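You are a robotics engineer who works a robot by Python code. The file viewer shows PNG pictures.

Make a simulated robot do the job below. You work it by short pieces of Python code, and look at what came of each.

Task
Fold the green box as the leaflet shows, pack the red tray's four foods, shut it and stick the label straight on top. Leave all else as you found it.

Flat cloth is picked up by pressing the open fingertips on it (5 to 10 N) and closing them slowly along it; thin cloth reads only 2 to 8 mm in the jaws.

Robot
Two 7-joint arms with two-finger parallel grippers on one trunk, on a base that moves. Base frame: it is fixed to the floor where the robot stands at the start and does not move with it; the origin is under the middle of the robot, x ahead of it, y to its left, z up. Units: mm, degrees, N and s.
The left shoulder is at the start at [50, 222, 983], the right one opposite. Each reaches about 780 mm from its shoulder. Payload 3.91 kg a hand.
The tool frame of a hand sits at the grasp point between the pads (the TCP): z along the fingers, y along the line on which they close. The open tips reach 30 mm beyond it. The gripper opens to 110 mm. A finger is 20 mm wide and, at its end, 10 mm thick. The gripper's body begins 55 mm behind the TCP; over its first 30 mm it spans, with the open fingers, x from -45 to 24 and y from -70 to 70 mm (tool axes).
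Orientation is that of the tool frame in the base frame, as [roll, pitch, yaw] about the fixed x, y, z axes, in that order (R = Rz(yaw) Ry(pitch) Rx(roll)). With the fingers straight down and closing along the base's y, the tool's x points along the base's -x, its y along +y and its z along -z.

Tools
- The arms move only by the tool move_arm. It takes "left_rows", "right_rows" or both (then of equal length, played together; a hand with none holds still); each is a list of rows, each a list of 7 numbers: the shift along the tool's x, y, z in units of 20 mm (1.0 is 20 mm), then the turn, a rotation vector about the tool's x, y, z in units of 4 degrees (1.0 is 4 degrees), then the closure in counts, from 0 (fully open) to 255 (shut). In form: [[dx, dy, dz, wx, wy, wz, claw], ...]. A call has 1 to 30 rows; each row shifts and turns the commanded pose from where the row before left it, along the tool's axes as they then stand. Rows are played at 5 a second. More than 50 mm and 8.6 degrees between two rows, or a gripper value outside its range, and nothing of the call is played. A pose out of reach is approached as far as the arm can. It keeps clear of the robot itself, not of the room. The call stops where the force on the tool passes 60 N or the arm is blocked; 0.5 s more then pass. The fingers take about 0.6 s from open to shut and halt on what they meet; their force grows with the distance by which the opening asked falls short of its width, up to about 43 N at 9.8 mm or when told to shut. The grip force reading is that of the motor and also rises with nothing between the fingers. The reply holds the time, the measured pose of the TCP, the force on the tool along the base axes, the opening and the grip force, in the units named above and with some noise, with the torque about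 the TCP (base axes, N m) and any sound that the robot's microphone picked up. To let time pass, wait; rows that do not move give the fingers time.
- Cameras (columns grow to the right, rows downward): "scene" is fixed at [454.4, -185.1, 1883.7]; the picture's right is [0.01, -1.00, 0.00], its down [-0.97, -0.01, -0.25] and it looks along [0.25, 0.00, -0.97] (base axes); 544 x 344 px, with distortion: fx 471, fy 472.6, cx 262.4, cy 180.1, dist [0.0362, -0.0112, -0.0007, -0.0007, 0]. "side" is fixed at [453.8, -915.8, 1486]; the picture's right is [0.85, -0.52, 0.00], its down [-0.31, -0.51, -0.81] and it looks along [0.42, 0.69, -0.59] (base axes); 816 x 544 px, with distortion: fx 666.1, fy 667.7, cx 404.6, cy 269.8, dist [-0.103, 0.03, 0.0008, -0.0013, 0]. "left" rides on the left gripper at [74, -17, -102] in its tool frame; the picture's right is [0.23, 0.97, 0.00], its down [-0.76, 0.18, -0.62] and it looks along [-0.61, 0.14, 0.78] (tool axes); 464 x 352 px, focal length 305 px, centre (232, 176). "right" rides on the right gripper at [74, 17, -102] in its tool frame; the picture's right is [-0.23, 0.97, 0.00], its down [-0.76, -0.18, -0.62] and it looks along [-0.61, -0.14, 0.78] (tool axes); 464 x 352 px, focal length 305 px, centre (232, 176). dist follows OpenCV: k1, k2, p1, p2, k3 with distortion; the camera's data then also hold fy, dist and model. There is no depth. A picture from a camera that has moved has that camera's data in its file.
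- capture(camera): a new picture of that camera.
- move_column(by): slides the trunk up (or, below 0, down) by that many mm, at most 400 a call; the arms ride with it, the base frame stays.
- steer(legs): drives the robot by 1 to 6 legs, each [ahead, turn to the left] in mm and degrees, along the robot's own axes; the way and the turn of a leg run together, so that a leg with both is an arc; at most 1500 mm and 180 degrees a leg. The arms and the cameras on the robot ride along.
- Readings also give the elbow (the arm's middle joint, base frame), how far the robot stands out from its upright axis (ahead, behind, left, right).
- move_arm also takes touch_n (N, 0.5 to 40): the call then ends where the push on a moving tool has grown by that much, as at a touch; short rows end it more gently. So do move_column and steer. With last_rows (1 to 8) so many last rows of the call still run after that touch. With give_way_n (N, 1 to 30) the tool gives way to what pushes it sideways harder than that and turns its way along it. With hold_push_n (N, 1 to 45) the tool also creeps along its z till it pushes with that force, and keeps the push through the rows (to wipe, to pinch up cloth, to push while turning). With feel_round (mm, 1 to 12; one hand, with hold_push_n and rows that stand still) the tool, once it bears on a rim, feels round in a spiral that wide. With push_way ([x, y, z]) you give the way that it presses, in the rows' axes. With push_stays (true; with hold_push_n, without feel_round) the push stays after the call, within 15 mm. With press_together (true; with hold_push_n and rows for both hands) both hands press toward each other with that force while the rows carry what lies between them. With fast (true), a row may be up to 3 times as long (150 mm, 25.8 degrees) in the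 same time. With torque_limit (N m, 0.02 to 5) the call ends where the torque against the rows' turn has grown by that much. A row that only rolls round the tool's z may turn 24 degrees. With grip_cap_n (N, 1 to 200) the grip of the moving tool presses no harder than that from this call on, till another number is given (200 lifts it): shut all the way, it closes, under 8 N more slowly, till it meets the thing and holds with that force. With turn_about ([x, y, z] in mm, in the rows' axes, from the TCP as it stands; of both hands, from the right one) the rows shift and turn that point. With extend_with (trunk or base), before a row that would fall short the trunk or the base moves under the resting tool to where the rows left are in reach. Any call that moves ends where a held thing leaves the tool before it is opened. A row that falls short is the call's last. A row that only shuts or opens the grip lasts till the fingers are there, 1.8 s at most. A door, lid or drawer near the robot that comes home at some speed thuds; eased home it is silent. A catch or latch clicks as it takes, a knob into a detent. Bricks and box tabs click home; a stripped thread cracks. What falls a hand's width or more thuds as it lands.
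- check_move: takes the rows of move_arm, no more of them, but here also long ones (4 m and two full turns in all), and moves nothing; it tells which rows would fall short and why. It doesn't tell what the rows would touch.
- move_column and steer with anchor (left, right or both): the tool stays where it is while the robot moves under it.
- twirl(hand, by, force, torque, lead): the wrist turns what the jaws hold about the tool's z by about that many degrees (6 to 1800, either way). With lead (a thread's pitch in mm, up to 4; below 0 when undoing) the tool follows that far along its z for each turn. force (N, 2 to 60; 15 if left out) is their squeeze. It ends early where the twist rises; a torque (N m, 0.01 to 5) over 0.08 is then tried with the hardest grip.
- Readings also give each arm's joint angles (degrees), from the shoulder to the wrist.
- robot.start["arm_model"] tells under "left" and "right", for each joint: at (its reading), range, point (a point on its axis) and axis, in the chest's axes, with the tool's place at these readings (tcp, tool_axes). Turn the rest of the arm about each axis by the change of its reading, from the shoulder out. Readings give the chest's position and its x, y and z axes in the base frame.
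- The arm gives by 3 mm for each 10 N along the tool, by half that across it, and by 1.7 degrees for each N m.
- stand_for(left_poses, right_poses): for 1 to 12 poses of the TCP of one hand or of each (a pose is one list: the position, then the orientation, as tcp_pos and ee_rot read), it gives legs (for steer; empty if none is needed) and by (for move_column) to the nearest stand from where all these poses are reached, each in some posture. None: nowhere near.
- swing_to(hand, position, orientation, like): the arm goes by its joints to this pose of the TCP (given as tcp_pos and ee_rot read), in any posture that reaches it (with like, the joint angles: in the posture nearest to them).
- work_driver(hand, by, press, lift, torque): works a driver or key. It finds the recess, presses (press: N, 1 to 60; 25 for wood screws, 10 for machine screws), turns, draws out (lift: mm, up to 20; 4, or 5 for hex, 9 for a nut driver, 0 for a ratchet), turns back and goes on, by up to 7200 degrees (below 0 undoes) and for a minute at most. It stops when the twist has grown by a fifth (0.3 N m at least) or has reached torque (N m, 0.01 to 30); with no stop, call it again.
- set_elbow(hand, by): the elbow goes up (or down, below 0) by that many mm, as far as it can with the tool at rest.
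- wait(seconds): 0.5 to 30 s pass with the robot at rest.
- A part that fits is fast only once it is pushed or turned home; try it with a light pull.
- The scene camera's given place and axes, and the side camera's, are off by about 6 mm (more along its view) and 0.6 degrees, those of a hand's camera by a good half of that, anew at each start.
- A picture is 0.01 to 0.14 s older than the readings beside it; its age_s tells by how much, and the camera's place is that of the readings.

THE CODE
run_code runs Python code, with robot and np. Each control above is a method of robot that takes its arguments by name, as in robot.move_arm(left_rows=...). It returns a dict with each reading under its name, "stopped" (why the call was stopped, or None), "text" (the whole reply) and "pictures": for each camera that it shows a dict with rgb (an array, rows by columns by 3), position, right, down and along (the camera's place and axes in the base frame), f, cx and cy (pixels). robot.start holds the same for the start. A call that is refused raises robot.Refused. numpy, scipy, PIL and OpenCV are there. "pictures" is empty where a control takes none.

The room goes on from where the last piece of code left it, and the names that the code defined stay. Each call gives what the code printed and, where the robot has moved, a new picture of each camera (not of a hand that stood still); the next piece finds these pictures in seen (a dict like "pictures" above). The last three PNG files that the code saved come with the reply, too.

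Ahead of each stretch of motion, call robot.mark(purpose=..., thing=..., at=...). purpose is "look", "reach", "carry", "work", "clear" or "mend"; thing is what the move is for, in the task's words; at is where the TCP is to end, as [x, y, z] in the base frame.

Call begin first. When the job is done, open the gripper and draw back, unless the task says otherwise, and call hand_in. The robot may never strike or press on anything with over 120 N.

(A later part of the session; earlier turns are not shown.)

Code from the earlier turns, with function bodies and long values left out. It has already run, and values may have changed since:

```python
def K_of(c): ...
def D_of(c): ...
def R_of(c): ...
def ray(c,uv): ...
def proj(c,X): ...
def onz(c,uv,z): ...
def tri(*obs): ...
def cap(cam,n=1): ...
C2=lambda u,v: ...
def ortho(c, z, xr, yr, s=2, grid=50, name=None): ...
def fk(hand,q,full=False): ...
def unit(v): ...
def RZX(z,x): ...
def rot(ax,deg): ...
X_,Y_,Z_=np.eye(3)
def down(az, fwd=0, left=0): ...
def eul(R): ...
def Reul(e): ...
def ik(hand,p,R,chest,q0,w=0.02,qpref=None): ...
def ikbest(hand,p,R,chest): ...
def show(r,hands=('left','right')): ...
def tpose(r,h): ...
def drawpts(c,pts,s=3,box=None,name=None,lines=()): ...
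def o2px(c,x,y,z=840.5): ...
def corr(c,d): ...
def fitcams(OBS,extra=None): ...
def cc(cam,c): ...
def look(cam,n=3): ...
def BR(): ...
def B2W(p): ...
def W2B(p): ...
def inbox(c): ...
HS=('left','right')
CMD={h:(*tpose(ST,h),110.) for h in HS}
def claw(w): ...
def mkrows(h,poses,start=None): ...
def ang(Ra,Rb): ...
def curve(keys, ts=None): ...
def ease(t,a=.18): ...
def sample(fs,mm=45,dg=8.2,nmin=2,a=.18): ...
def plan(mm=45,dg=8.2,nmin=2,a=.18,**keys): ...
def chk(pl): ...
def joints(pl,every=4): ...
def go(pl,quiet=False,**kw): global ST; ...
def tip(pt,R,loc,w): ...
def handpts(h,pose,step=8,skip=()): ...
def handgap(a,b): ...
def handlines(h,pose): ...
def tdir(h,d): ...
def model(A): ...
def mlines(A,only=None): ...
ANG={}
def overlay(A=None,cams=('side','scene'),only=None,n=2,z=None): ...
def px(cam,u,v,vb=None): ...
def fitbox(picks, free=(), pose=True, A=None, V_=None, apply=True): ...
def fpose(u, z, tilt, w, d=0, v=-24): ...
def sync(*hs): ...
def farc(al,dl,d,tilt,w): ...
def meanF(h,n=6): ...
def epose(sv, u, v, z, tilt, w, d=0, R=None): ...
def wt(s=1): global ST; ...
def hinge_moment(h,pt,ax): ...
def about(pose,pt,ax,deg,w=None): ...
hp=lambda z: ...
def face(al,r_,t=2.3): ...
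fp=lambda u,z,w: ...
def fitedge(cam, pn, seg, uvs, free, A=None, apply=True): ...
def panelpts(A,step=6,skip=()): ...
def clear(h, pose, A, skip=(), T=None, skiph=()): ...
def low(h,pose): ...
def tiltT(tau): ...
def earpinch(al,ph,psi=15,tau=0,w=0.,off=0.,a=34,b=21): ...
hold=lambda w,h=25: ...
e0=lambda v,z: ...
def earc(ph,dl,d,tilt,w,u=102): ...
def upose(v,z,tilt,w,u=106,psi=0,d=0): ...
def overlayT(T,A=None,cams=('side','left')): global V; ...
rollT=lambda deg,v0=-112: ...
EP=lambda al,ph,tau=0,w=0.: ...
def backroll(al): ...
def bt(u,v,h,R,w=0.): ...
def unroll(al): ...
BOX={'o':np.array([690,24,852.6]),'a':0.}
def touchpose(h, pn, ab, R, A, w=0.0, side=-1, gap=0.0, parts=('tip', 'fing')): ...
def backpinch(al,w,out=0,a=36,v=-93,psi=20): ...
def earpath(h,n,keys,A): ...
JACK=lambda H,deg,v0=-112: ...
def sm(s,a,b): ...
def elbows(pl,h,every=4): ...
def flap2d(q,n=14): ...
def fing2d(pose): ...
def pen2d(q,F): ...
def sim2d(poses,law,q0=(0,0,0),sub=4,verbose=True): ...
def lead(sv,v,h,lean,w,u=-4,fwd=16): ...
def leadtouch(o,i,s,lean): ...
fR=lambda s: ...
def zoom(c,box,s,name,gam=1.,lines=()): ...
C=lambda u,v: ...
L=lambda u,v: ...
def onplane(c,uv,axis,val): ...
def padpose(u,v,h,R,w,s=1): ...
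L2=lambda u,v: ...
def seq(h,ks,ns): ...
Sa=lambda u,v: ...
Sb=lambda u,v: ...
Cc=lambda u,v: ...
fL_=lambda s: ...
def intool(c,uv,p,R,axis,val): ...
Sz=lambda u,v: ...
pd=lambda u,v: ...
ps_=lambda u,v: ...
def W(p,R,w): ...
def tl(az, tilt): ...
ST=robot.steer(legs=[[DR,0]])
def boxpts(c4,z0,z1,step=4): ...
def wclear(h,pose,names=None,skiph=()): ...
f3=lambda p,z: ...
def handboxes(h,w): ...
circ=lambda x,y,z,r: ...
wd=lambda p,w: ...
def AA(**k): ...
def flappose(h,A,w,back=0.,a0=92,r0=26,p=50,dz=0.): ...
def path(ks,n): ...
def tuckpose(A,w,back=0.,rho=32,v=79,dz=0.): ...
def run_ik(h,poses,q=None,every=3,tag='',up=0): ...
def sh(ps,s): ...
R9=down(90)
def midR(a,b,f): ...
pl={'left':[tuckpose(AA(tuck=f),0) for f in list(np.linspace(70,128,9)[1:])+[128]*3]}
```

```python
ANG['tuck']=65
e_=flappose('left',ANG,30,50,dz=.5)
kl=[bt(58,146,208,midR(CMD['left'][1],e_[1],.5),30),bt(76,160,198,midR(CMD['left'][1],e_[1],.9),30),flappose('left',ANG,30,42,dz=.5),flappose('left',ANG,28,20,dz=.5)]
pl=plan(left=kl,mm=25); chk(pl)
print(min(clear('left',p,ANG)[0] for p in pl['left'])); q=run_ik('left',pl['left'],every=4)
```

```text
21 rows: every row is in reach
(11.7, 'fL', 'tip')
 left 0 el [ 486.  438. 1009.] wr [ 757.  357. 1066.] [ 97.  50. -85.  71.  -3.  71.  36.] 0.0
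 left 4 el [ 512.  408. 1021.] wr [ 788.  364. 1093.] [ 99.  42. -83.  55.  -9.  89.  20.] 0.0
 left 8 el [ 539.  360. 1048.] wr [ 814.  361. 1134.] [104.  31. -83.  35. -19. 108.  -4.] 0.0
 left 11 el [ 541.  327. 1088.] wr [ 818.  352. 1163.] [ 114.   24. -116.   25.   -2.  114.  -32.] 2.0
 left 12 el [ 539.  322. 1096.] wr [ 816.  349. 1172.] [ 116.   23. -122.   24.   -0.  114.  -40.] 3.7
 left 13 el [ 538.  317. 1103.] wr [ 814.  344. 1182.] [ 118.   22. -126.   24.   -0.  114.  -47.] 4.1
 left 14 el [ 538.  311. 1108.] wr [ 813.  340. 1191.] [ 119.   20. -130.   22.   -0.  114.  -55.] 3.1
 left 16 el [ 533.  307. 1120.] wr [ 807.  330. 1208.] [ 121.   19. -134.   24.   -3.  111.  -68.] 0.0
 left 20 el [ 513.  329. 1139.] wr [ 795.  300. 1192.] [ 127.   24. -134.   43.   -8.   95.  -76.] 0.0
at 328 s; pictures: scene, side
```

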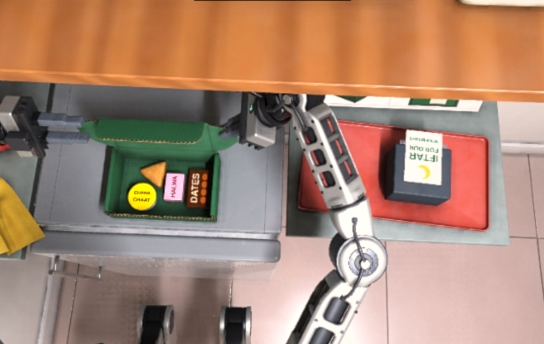

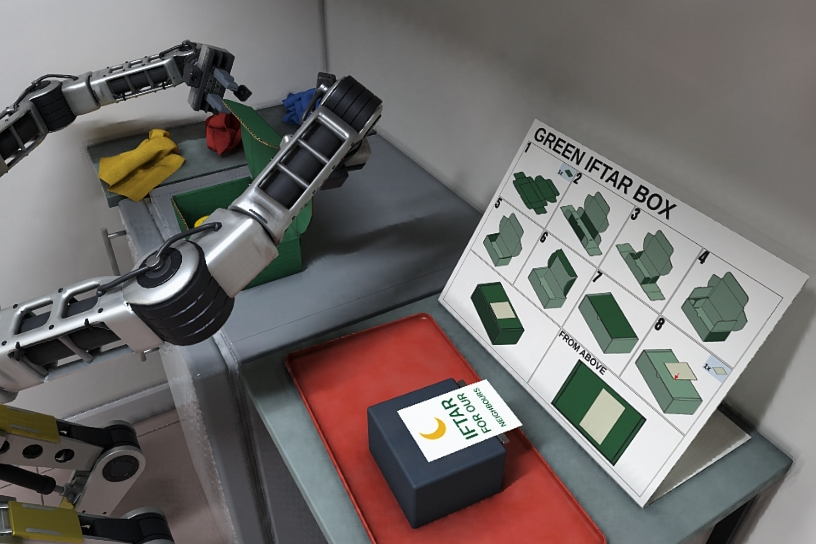

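```python
def swingR(a,b,f,fr=None,extra=0):
    ax=np.cross(a[:,2],b[:,2]); an=np.degrees(np.arctan2(np.linalg.norm(ax),a[:,2]@b[:,2])); ax=unit(ax) if an>1e-3 else X_
    a2=rot(ax,an)@a; tw=np.degrees(np.arctan2(a2[:,1]@b[:,0],a2[:,0]@b[:,0]))+extra
    return rot(ax,an*f)@a@rot(Z_,tw*(f if fr is None else fr))
R0=CMD['left'][1]
kl=[bt(57,136,212,swingR(R0,e_[1],.25),30),bt(62,146,208,swingR(R0,e_[1],.55),30),bt(74,156,196,swingR(R0,e_[1],.88),30),flappose('left',ANG,30,40,dz=.5),flappose('left',ANG,28,18,dz=.5)]
pl=plan(left=kl,mm=25); chk(pl)
a=min(clear('left',p,ANG)[0] for p in pl['left']); print(a); q=run_ik('left',pl['left'],every=4)
assert a[0]>6
robot.mark(purpose='reach',thing='green box left lid flap',at=list(map(float,flappose('left',ANG,0)[0])))
go(pl)
V=overlay(cams=('scene','left'),only=('lid','tuck','fL','fR','B','F','sL','sR'))
```

```text
22 rows: every row is in reach
(11.7, 'fL', 'tip')
 left 0 el [ 485.  439. 1009.] wr [ 756.  358. 1066.] [ 97.  51. -85.  71.  -4.  71.  36.] 0.0
 left 4 el [ 491.  432. 1023.] wr [ 762.  369. 1099.] [101.  48. -84.  65. -12.  78.  23.] 0.0
 left 8 el [ 501.  416. 1040.] wr [ 769.  368. 1137.] [104.  44. -83.  58. -22.  87.   3.] 0.0
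 left 12 el [ 514.  394. 1060.] wr [ 777.  356. 1173.] [108.  39. -83.  51. -32.  96. -20.] 0.0
 left 16 el [ 526.  365. 1078.] wr [ 787.  336. 1198.] [111.  32. -84.  42. -42. 103. -46.] 0.0
 left 20 el [ 535.  348. 1080.] wr [ 795.  303. 1195.] [111.  29. -85.  42. -48. 103. -62.] 0.0
 left 21 el [ 534.  350. 1077.] wr [ 795.  299. 1190.] [110.  29. -85.  44. -48. 102. -61.] 0.0
  err left [-2.7 -1.   0.7] 0.3
t 333.2 stopped: None
  left [ 778.6  176.2 1046. ] [174.5 -39.8 -87.6] F [ 0.3  0.1 -1.1] M [ 0.01 -0.03 -0.05] w 28.6 g 0.0 q [109.  30. -82.  45. -50. 102. -60.]
  chest [231.5, -0.1, 985.9] ["left joints allow a turn about the tool's z of: [110.0, -250.0]", 'stops so far: 1']
at 333 s; pictures: scene, left, side, scene.png, left.png
```

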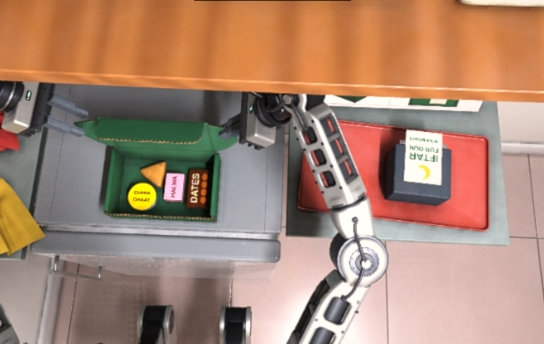

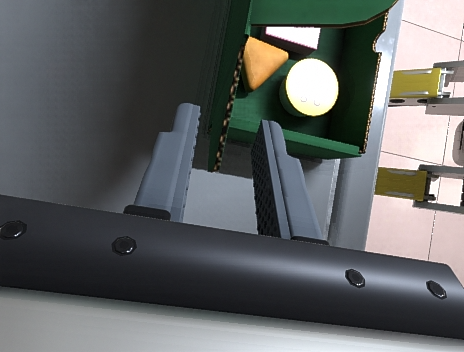

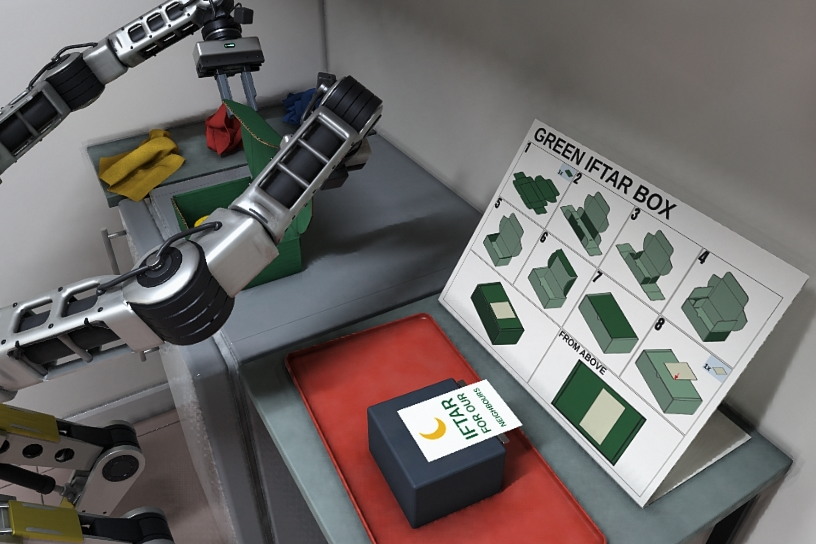

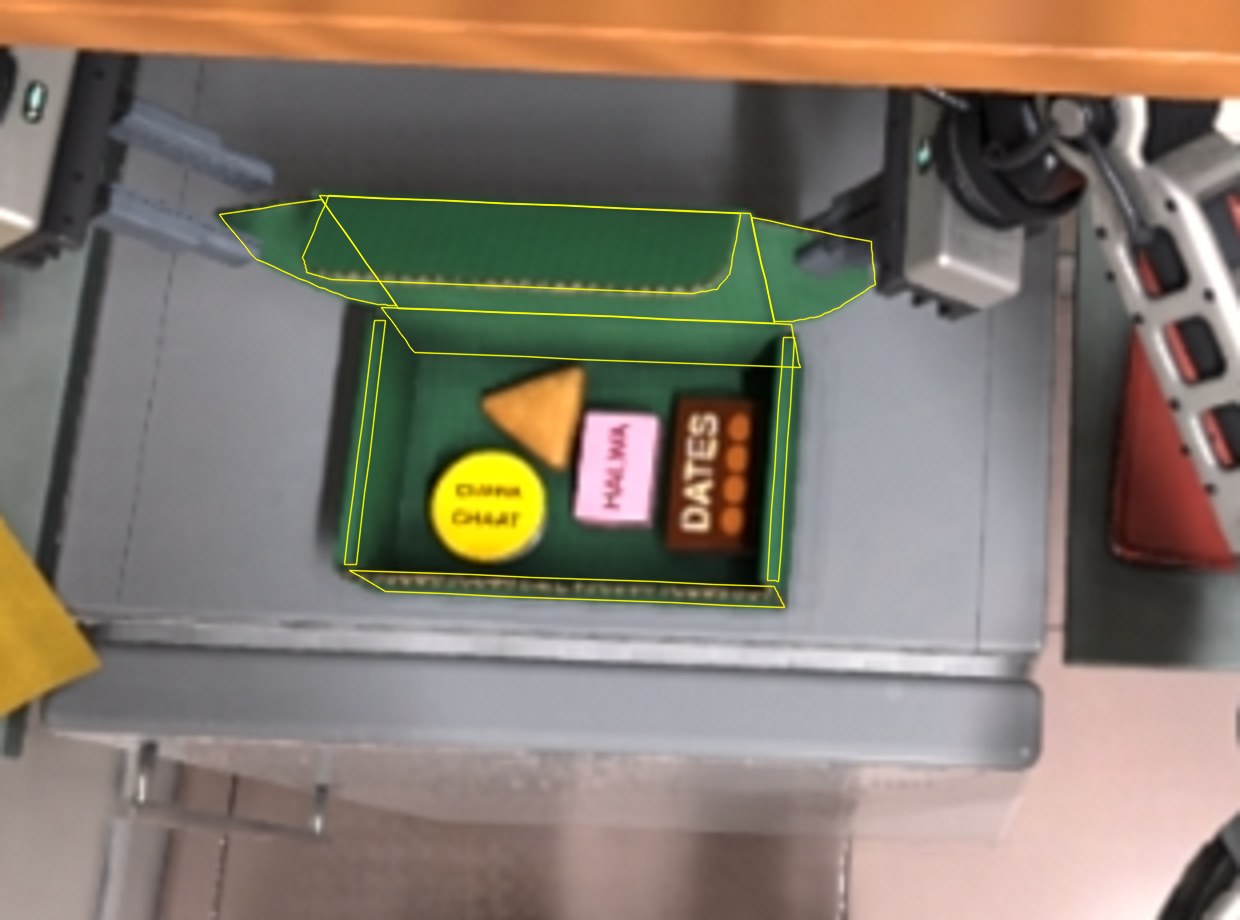

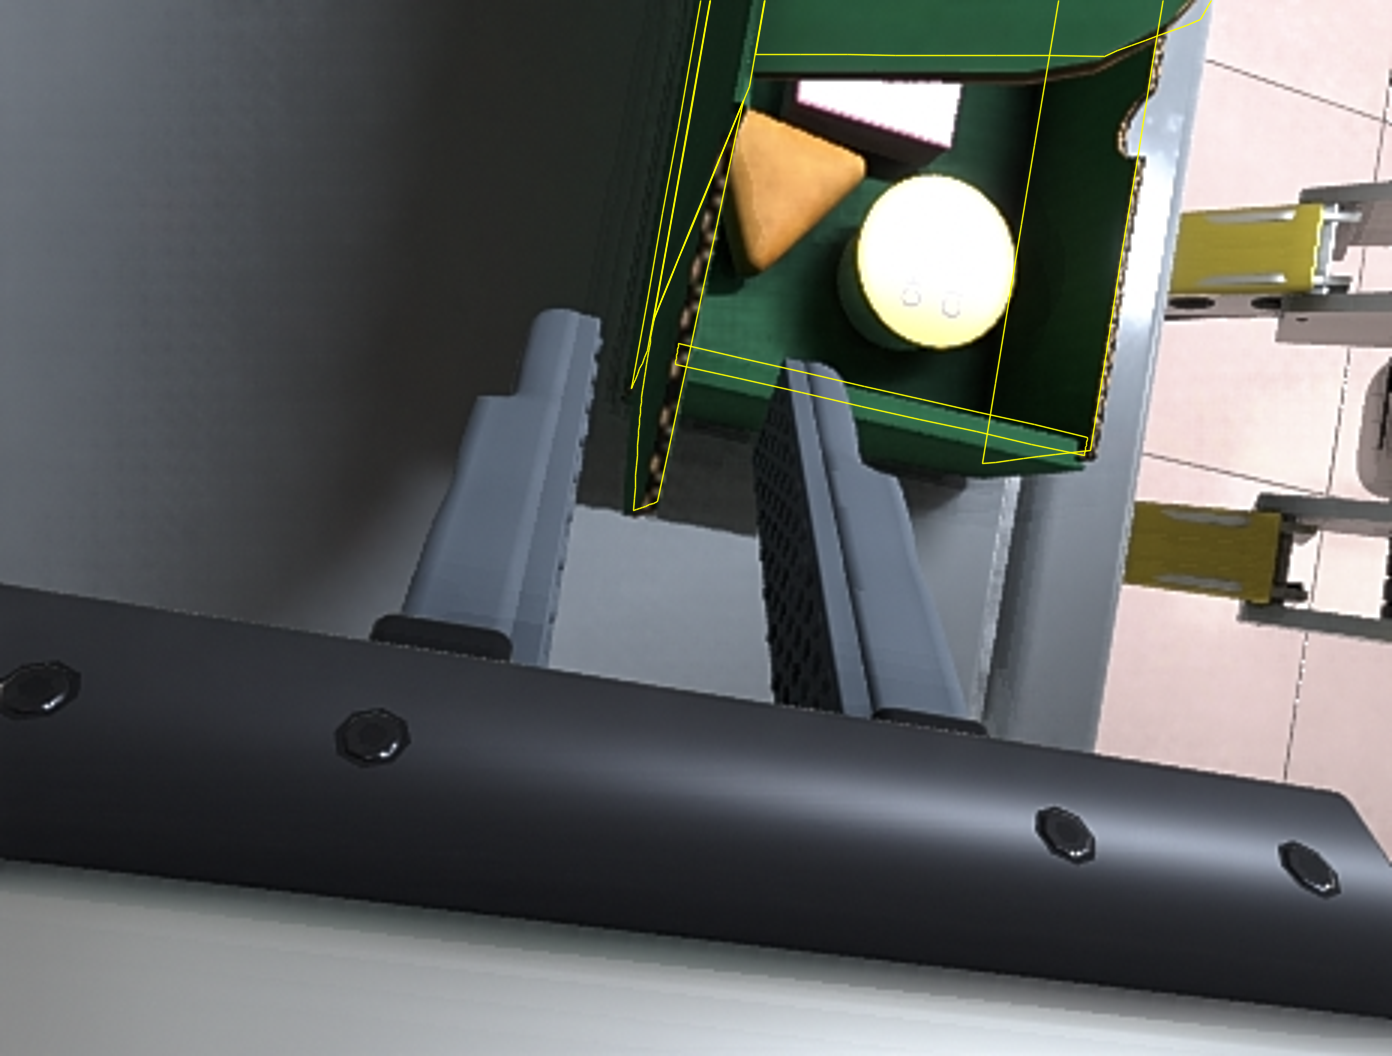

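```python
BOX['o']+=[-.5,2.3,0]
go(plan(left=[flappose('left',ANG,24,0,dz=-2)],mm=12))
go({'left':[flappose('left',ANG,0,0,dz=-2)]},grip_cap_n=40)
# each hand's measured pose in its flap's frame
def inflap(h,A,pose):
    model(A); R,t=model.FR['fL' if h=='left' else 'fR']; return R.T@(W2B(pose[0])-t),R.T@BR().T@pose[1]
GR={h:inflap(h,ANG,tpose(ST,h)) for h in HS}; GC={h:inflap(h,ANG,CMD[h]) for h in HS}
for h in HS: print(h,(GR[h][0]+30*GR[h][1][:,2]).round(1),(GC[h][0]+30*GC[h][1][:,2]).round(1))
def held(h,A,f=1.,w=0.,back=0.):
    model(A); R,t=model.FR['fL' if h=='left' else 'fR']; p=(1-f)*GC[h][0]+f*GN[h]; Rl=GC[h][1]
    return (B2W(t+R@(p-Rl[:,2]*back)),BR()@R@Rl,w)
GN={h:np.r_[GR[h][0][:2],GC[h][0][2]-(GC[h][0]+30*GC[h][1][:,2])[2]-1.2] for h in HS}
fs=np.linspace(0,95,15)[1:]
pl={h:[held(h,AA(fL=f,fR=f),min(1,f/60)) for f in fs] for h in HS}; chk(pl)
print(min(clear(h,wd(p,2),AA(fL=f,fR=f),skip=('fL','fR'))[0] for h in HS for p,f in zip(pl[h],fs)))
robot.mark(purpose='work',thing='green box lid flaps',at=list(map(float,pl['right'][-1][0])))
go({h:v[:7] for h,v in pl.items()})
assert not ST['stopped'] and max(np.linalg.norm(ST[h+'_wrist_force']) for h in HS)<12
go({h:v[7:] for h,v in pl.items()})
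ANG.update(fL=95,fR=95)
V=overlay(cams=('scene','left','right'),only=('lid','tuck','fL','fR','B','F','sL','sR'))
```

```text
err left [-0.9 -1.7  1.3] 0.3
t 334.1 stopped: None
  left [ 781.1  166.3 1032.7] [174.4 -40.  -87.5] F [-0.7 -0.4 -0.2] M [ 0.05 -0.01  0.  ] w 24.1 g 0.1 q [107.  31. -82.  49. -50.  99. -59.]
  chest [231.5, -0.1, 985.9] ["left joints allow a turn about the tool's z of: [110.0, -250.0]", 'stops so far: 1']
  err left [-1.  -1.8  1.4] 0.3
t 334.6 stopped: None
  left [ 781.   166.2 1032.8] [174.2 -40.1 -87.4] F [ 0.  -0.5  0.7] M [0.   0.04 0.04] w 2.0 g 43.3 q [107.  31. -82.  49. -50.  99. -59.]
  chest [231.5, -0.1, 985.9] ["left joints allow a turn about the tool's z of: [110.0, -250.0]", 'stops so far: 1']
left [93.4 24.1 -1.9] [92. 26. -3.]
right [ 93.3 -29.   -0. ] [ 92.  -28.3  -2. ]
14 rows: every row is in reach
(8.3, 'tuck', 'fing')
  err left [-1.3 -0.3 -0.4] 0.4
  err right [-0.7 -0.7  1. ] 0.5
t 336.5 stopped: None
  left [ 746.3  153.8 1034.7] [176.2 -36.7 -41.5] F [-0.3 -1.9 -0.9] M [-0.07  0.01 -0.13] w 2.0 g 42.9 q [120.  47. -93.  92. -68.  71.   5.]
  right [ 739.  -112.9 1036.3] [-176.   -36.9   39.4] F [ 1.2  2.5 -0.2] M [0.06 0.   0.14] w 2.0 g 42.7 q [124.  42. -98.  94. -68.  66.  13.]
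  chest [233.3, -0.0, 985.0] ["left joints allow a turn about the tool's z of: [180.0, -190.0]", "right joints allow a turn about the tool's z of: [180.0, -190.0]", 'stops so far: 1']
  err left [-0.9  0.3  1.7] 0.4
  err right [-2.2 -0.6  2.3] 0.3
t 338.2 stopped: None
  left [ 734.   121.2 1038.1] [-179.5  -35.7    3.4] F [-0.2 -0.9 -1.3] M [ 0.03  0.03 -0.15] w 2.0 g 42.5 q [ 132.   32. -104.   98.  -87.   81.   69.]
  right [ 724.5  -76.  1038.9] [179.7 -35.6  -5.6] F [-0.1  1.8  0.7] M [ 0.14 -0.02  0.17] w 2.0 g 43.1 q [ 138.   22. -111.   96.  -81.   77.   75.]
  chest [233.0, -0.2, 984.4] ["left joints allow a turn about the tool's z of: [240.0, -100.0]", "right joints allow a turn about the tool's z of: [100.0, -240.0]", 'stops so far: 1']
at 338 s; pictures: scene, right, left, side, scene.png, left.png, right.png
```

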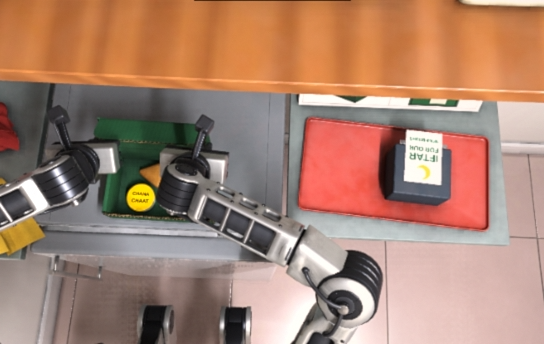

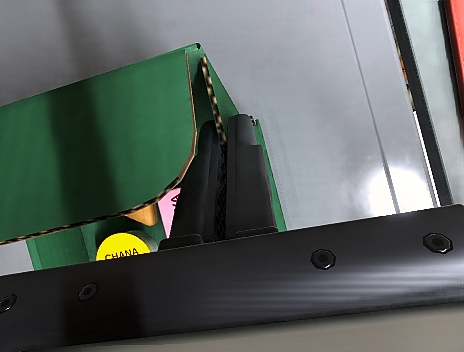

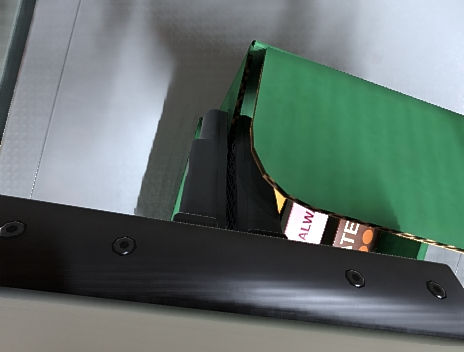

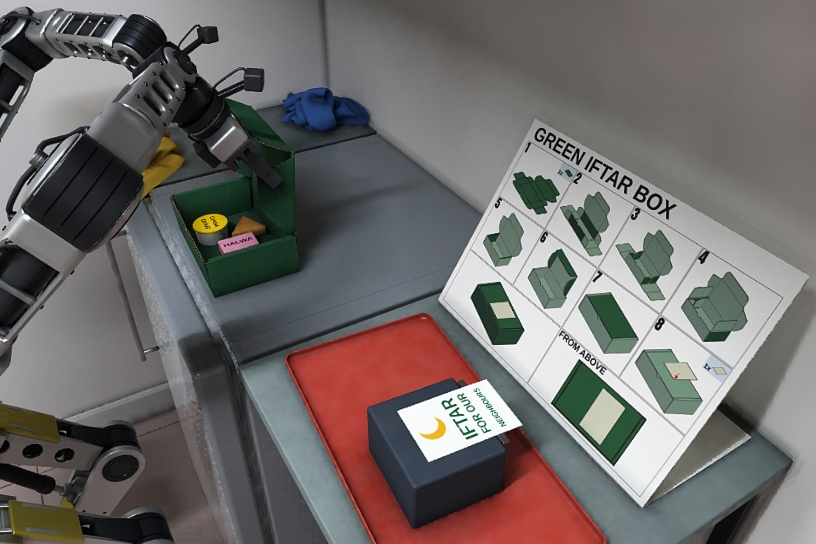

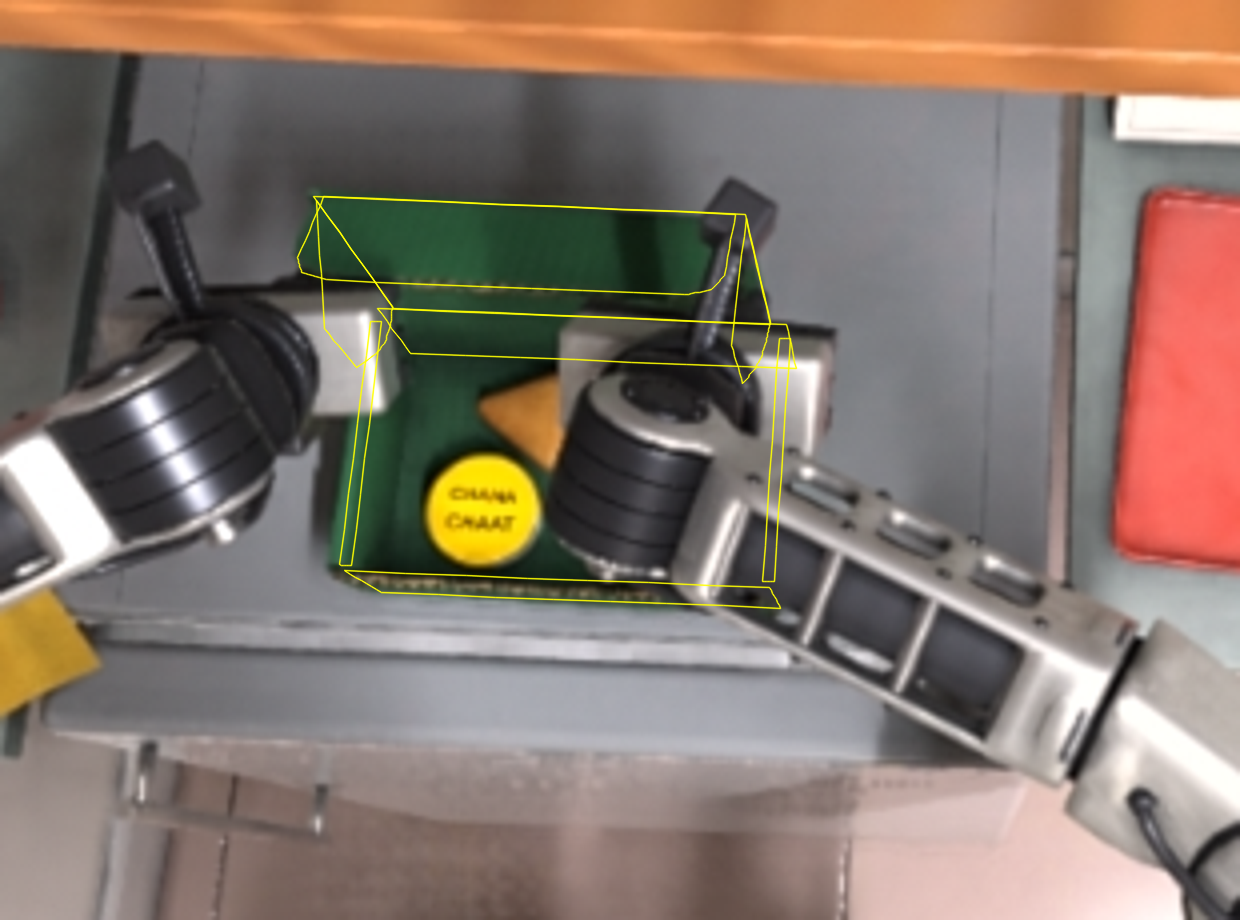

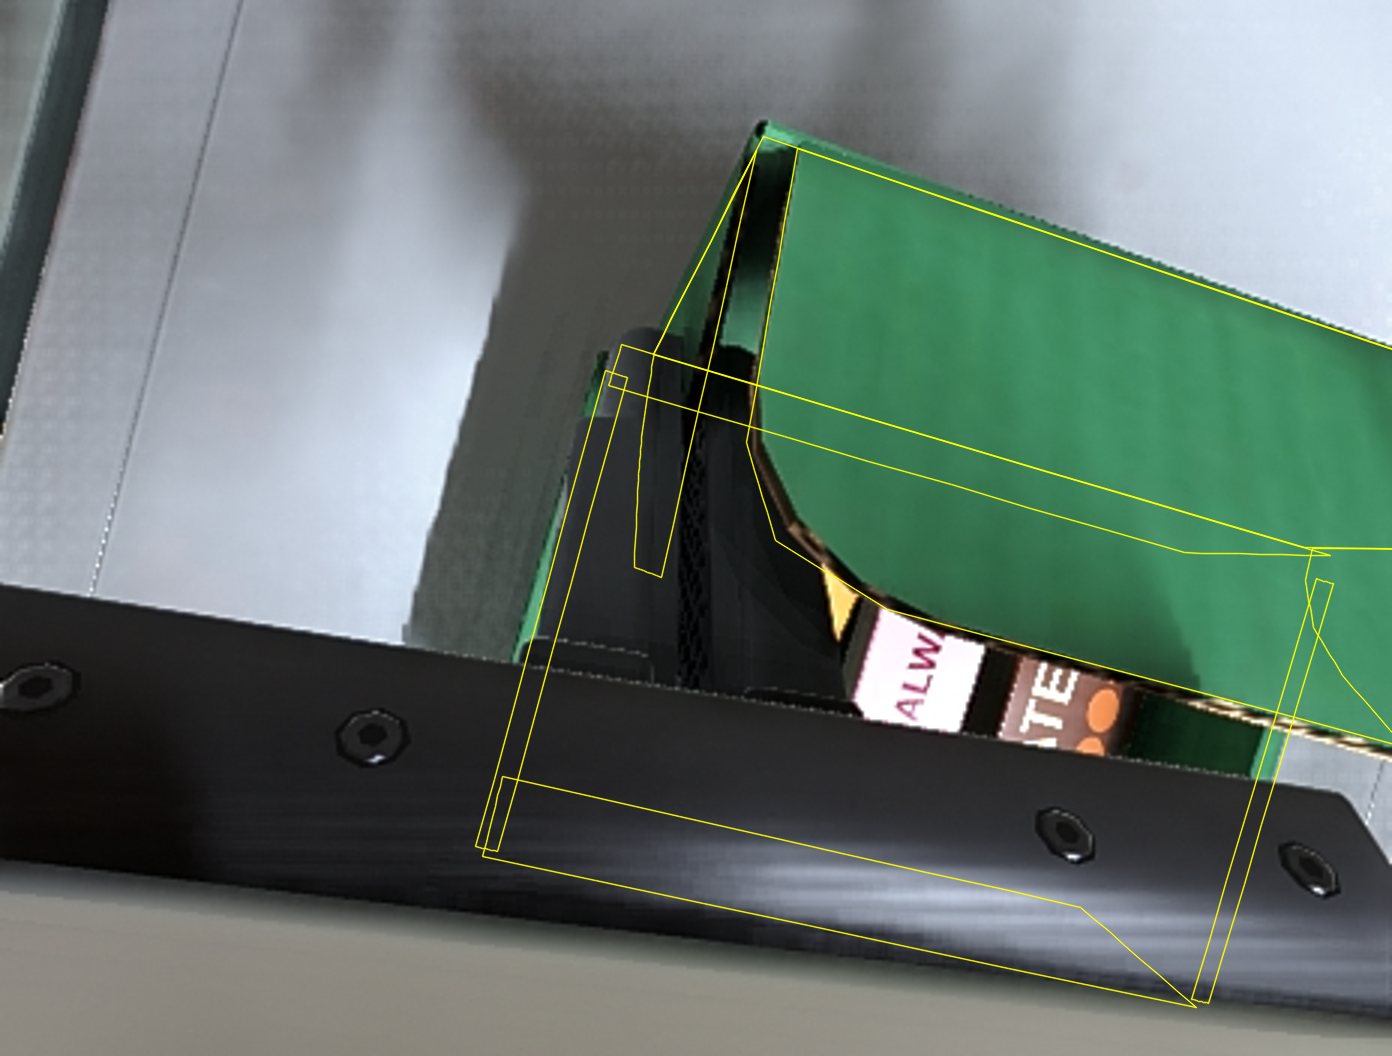

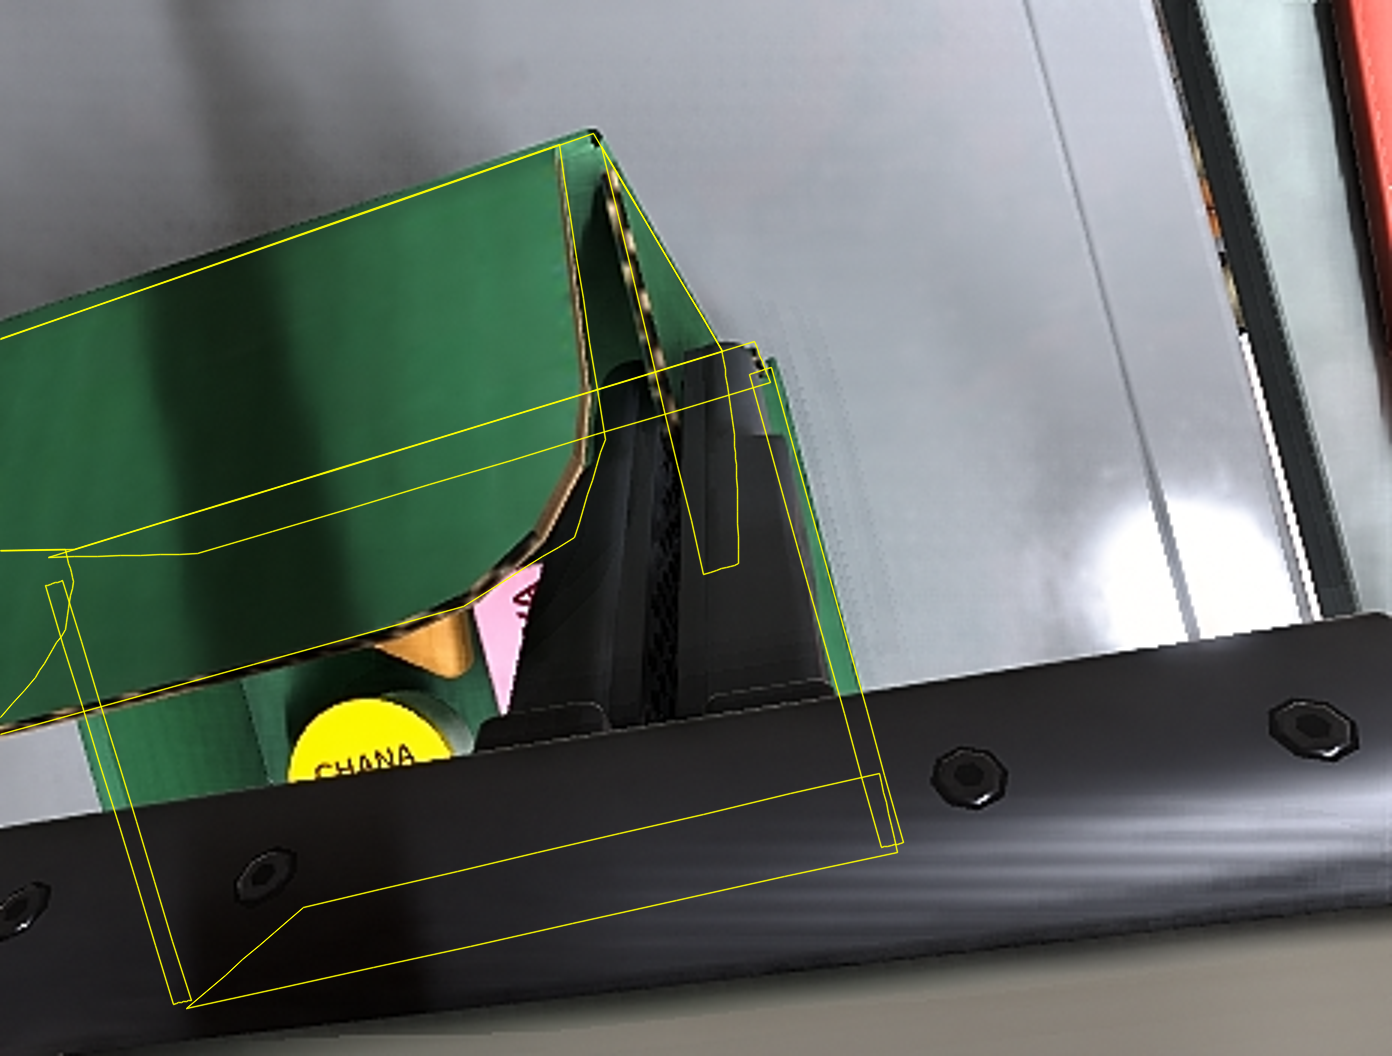

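```python
def low_pose(h,l,w=0.,back=0.,S=62,LE=53):
    f=np.interp(l,[0,30,LE],[95,94,90]); s=S*np.interp(l,[8,LE],[0,1])
    p=sh(held(h,AA(fL=f,fR=f,lid=l),1,w,back),s); return (p[0]+[0,0,-1.2*min(1,l/10)],p[1],p[2])
ls=np.linspace(0,53,19)[1:]
pl={h:[low_pose(h,l) for l in ls] for h in HS}
chk({h:pl[h]+[low_pose(h,53,20,b) for b in (15,30,42)] for h in HS})
for h in HS: run_ik(h,pl[h],every=6)
robot.mark(purpose='work',thing='green box lid',at=list(map(float,pl['right'][-1][0])))
go({h:v[:10] for h,v in pl.items()})
O0=BOX['o'].copy(); l=ls[9]; BOX['o']=O0+BR()@[62*np.interp(l,[8,53],[0,1]),0,0]
V=overlay(AA(lid=l,fL=94,fR=94),cams=('side','left','right'),only=('lid','tuck','fL','fR','B','F','sL','sR','oR')); BOX['o']=O0
```

```text
21 rows: every row is in reach
 left 0 el [ 477.  367. 1158.] wr [ 612.  113. 1183.] [ 133.   33. -105.  102.  -90.   80.   72.] 0.0
 left 6 el [ 467.  388. 1151.] wr [ 555.  115. 1122.] [ 134.   38. -109.  121. -113.   75.   91.] 0.0
 left 12 el [ 481.  392. 1128.] wr [ 528.  121. 1042.] [ 128.   38. -115.  133. -144.   80.  108.] 0.0
 left 17 el [ 480.  297. 1196.] wr [525. 126. 968.] [ 140.   17. -146.  135. -163.   83.  144.] 2.3
 right 0 el [ 473. -320. 1192.] wr [ 604.  -63. 1183.] [ 139.   23. -111.   99.  -84.   75.   78.] 0.0
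 right 6 el [ 462. -328. 1198.] wr [ 548.  -64. 1121.] [ 142.   24. -116.  118. -106.   71.  101.] 0.0
 right 12 el [ 481. -313. 1188.] wr [ 521.  -68. 1039.] [ 138.   21. -123.  129. -135.   79.  123.] 0.0
 right 17 el [ 514. -284. 1163.] wr [519. -76. 962.] [ 130.   15. -133.  131. -158.   92.  135.] 0.0
  err left [-1.2  0.   0.8] 0.2
  err right [-1.7  0.2  2.5] 0.2
t 340.6 stopped: None
  left [ 709.2  122.1 1004. ] [175.7 -64.8   6.4] F [-0.5 -0.1 -0.5] M [-0.05 -0.03 -0.12] w 2.0 g 43.4 q [ 133.   38. -113.  128. -127.   76.  102.]
  right [ 700.9  -75.6 1003.5] [-176.4  -64.8   -8. ] F [-1.   0.5  5.6] M [-0.13  0.11  0.03] w 2.0 g 43.1 q [ 142.   22. -120.  124. -120.   73.  114.]
  chest [231.6, 0.4, 984.3] ["left joints allow a turn about the tool's z of: [290.0, -120.0]", "right joints allow a turn about the tool's z of: [100.0, -300.0]", 'stops so far: 1']
at 341 s; pictures: scene, right, left, side, side.png, left.png, right.png
```

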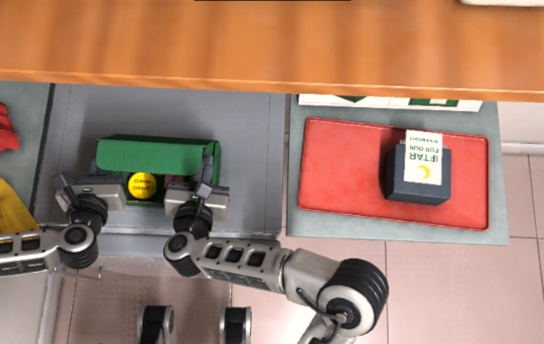

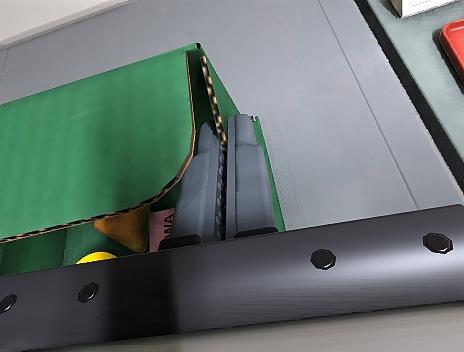

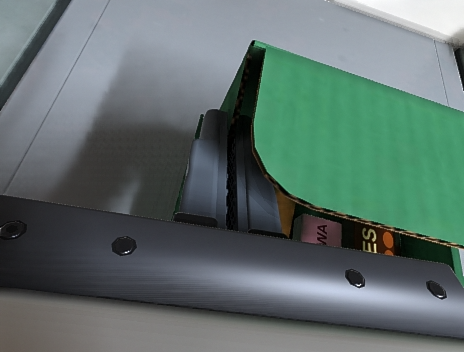

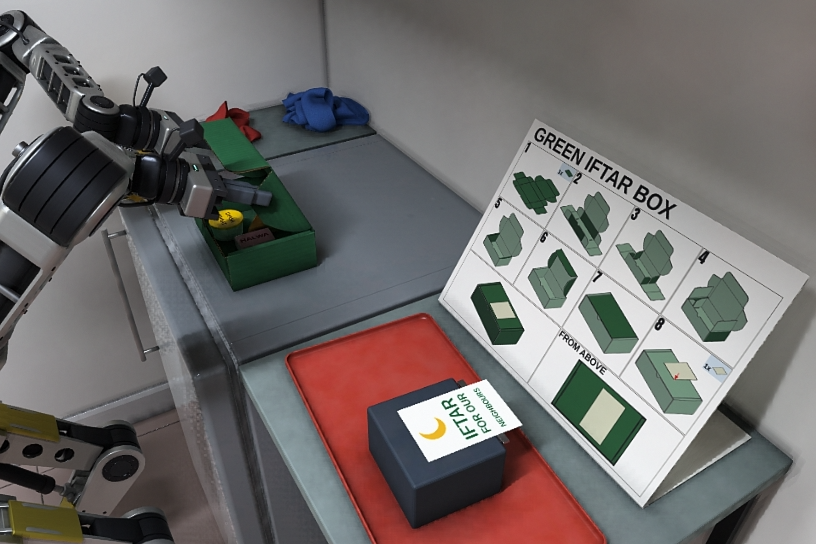

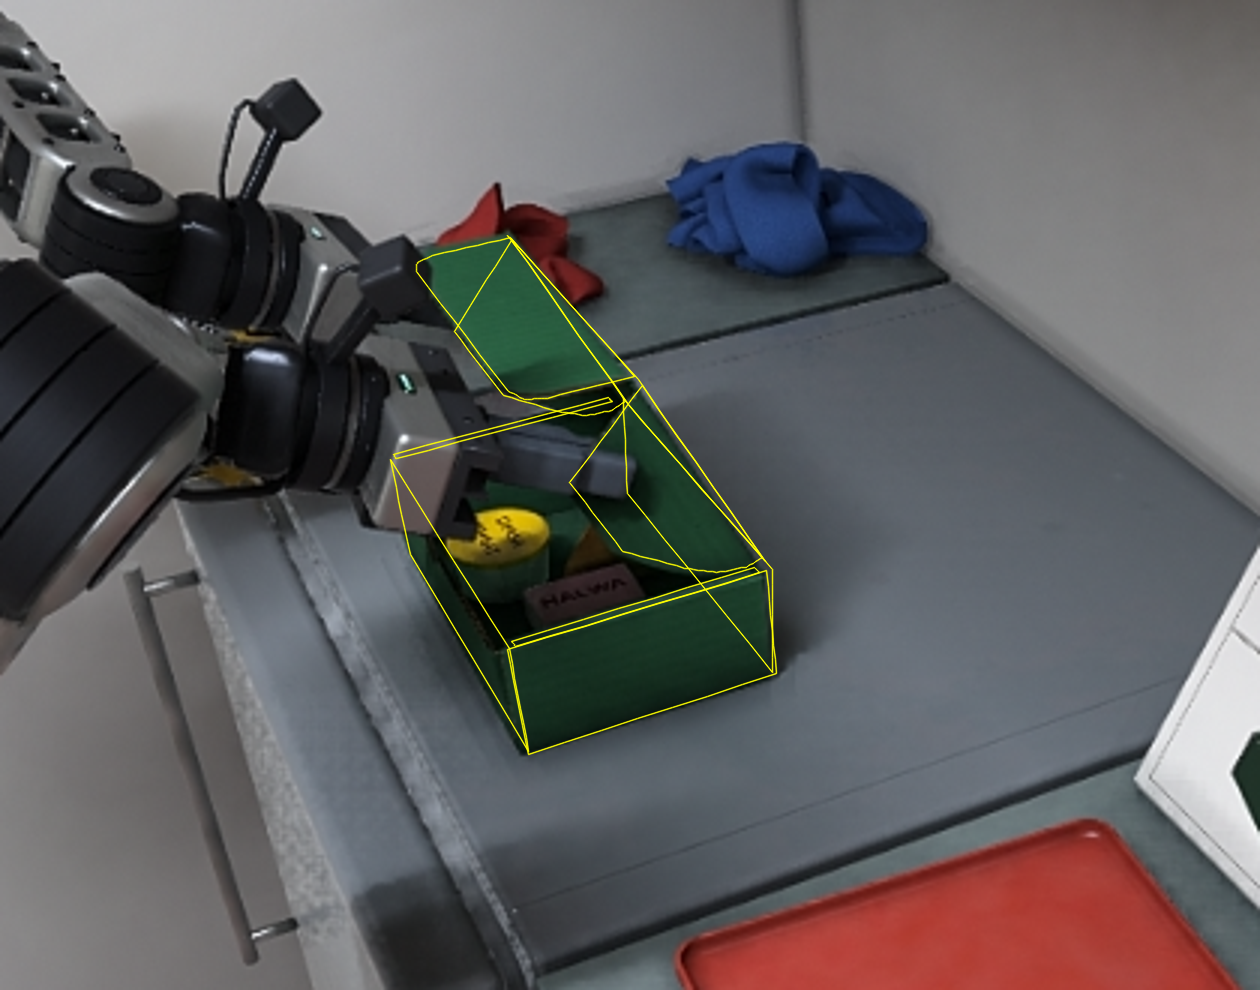

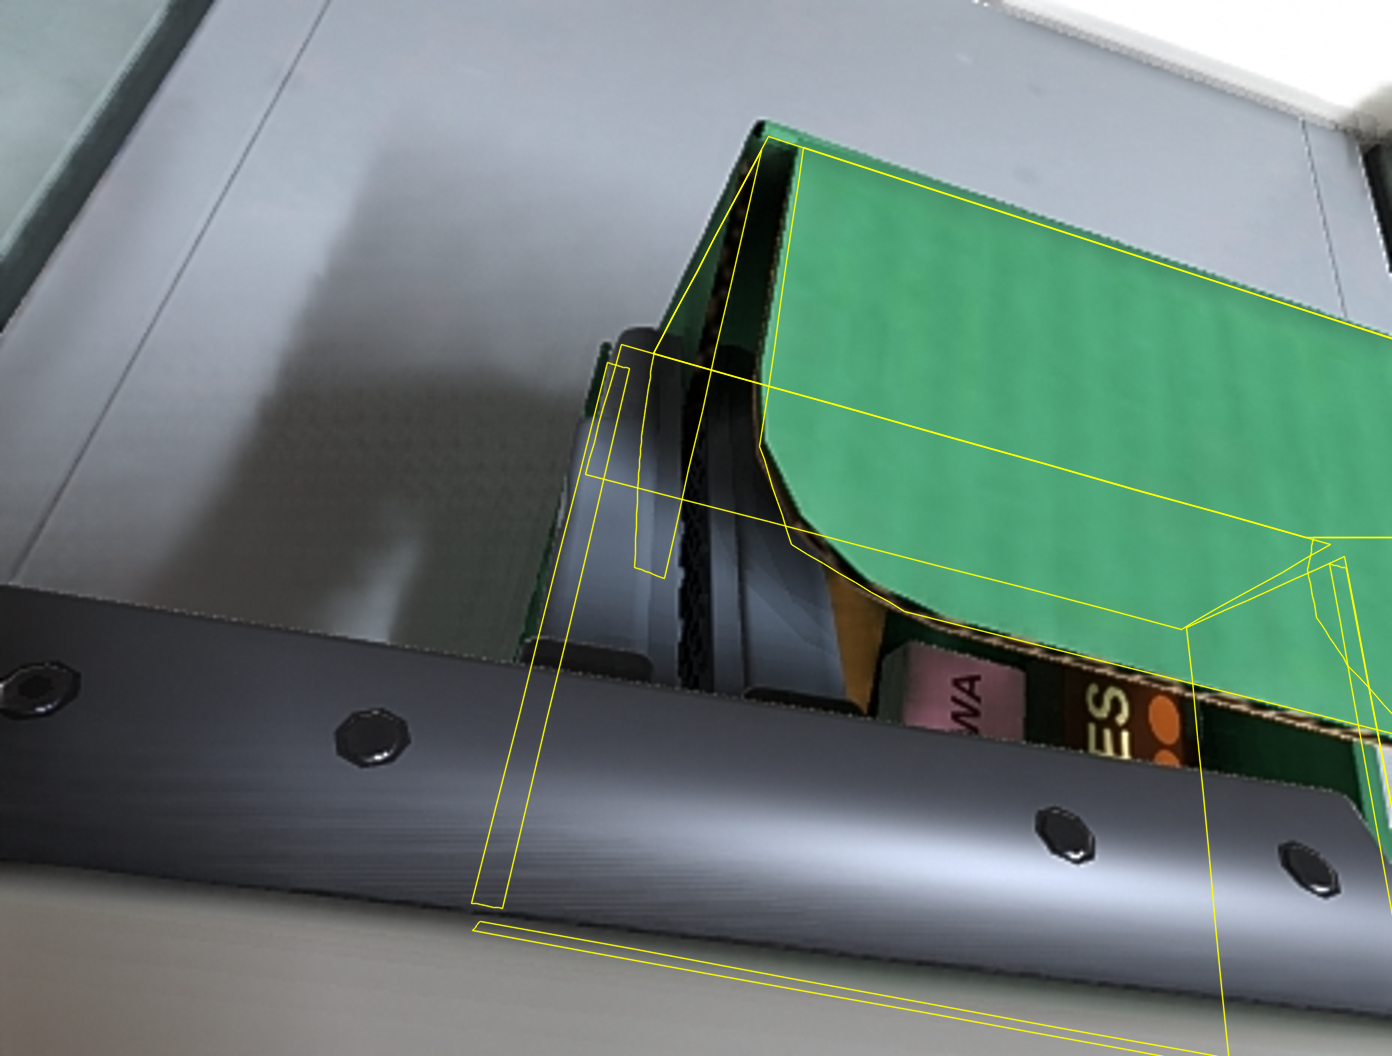

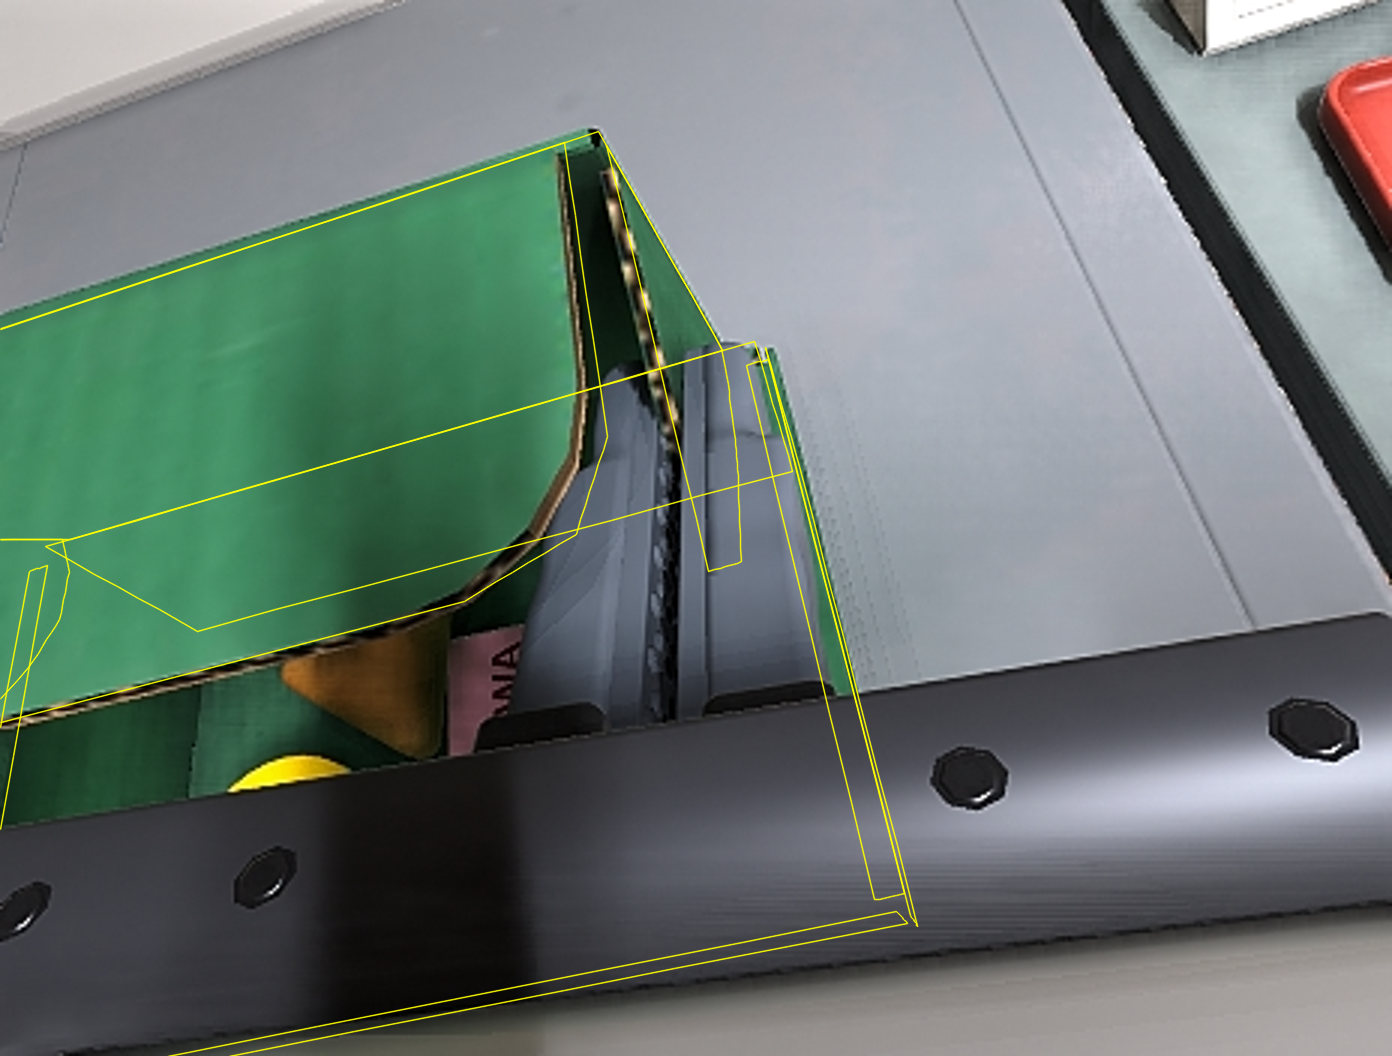

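```python
D3=look('side',8); zoom(D3,(245,195,335,275),14,'side.png',.5)
S3=look('scene',6); zoom(S3,(85,125,235,215),9,'scene.png',.6)
zoom(look('right',5),(190,30,320,180),8,'right.png',.7)
ST=robot.wait(seconds=.5); print(ST['left_mean force'],ST['right_mean force'],ST['left_moment'],ST['right_moment'])
```

```text
[0.51, -0.36, -1.28] [-1.62, -0.02, 4.29] [-0.05, -0.11, -0.09] [-0.11, 0.12, 0.06]
at 341 s; pictures: scene, side, side.png, scene.png, right.png
```

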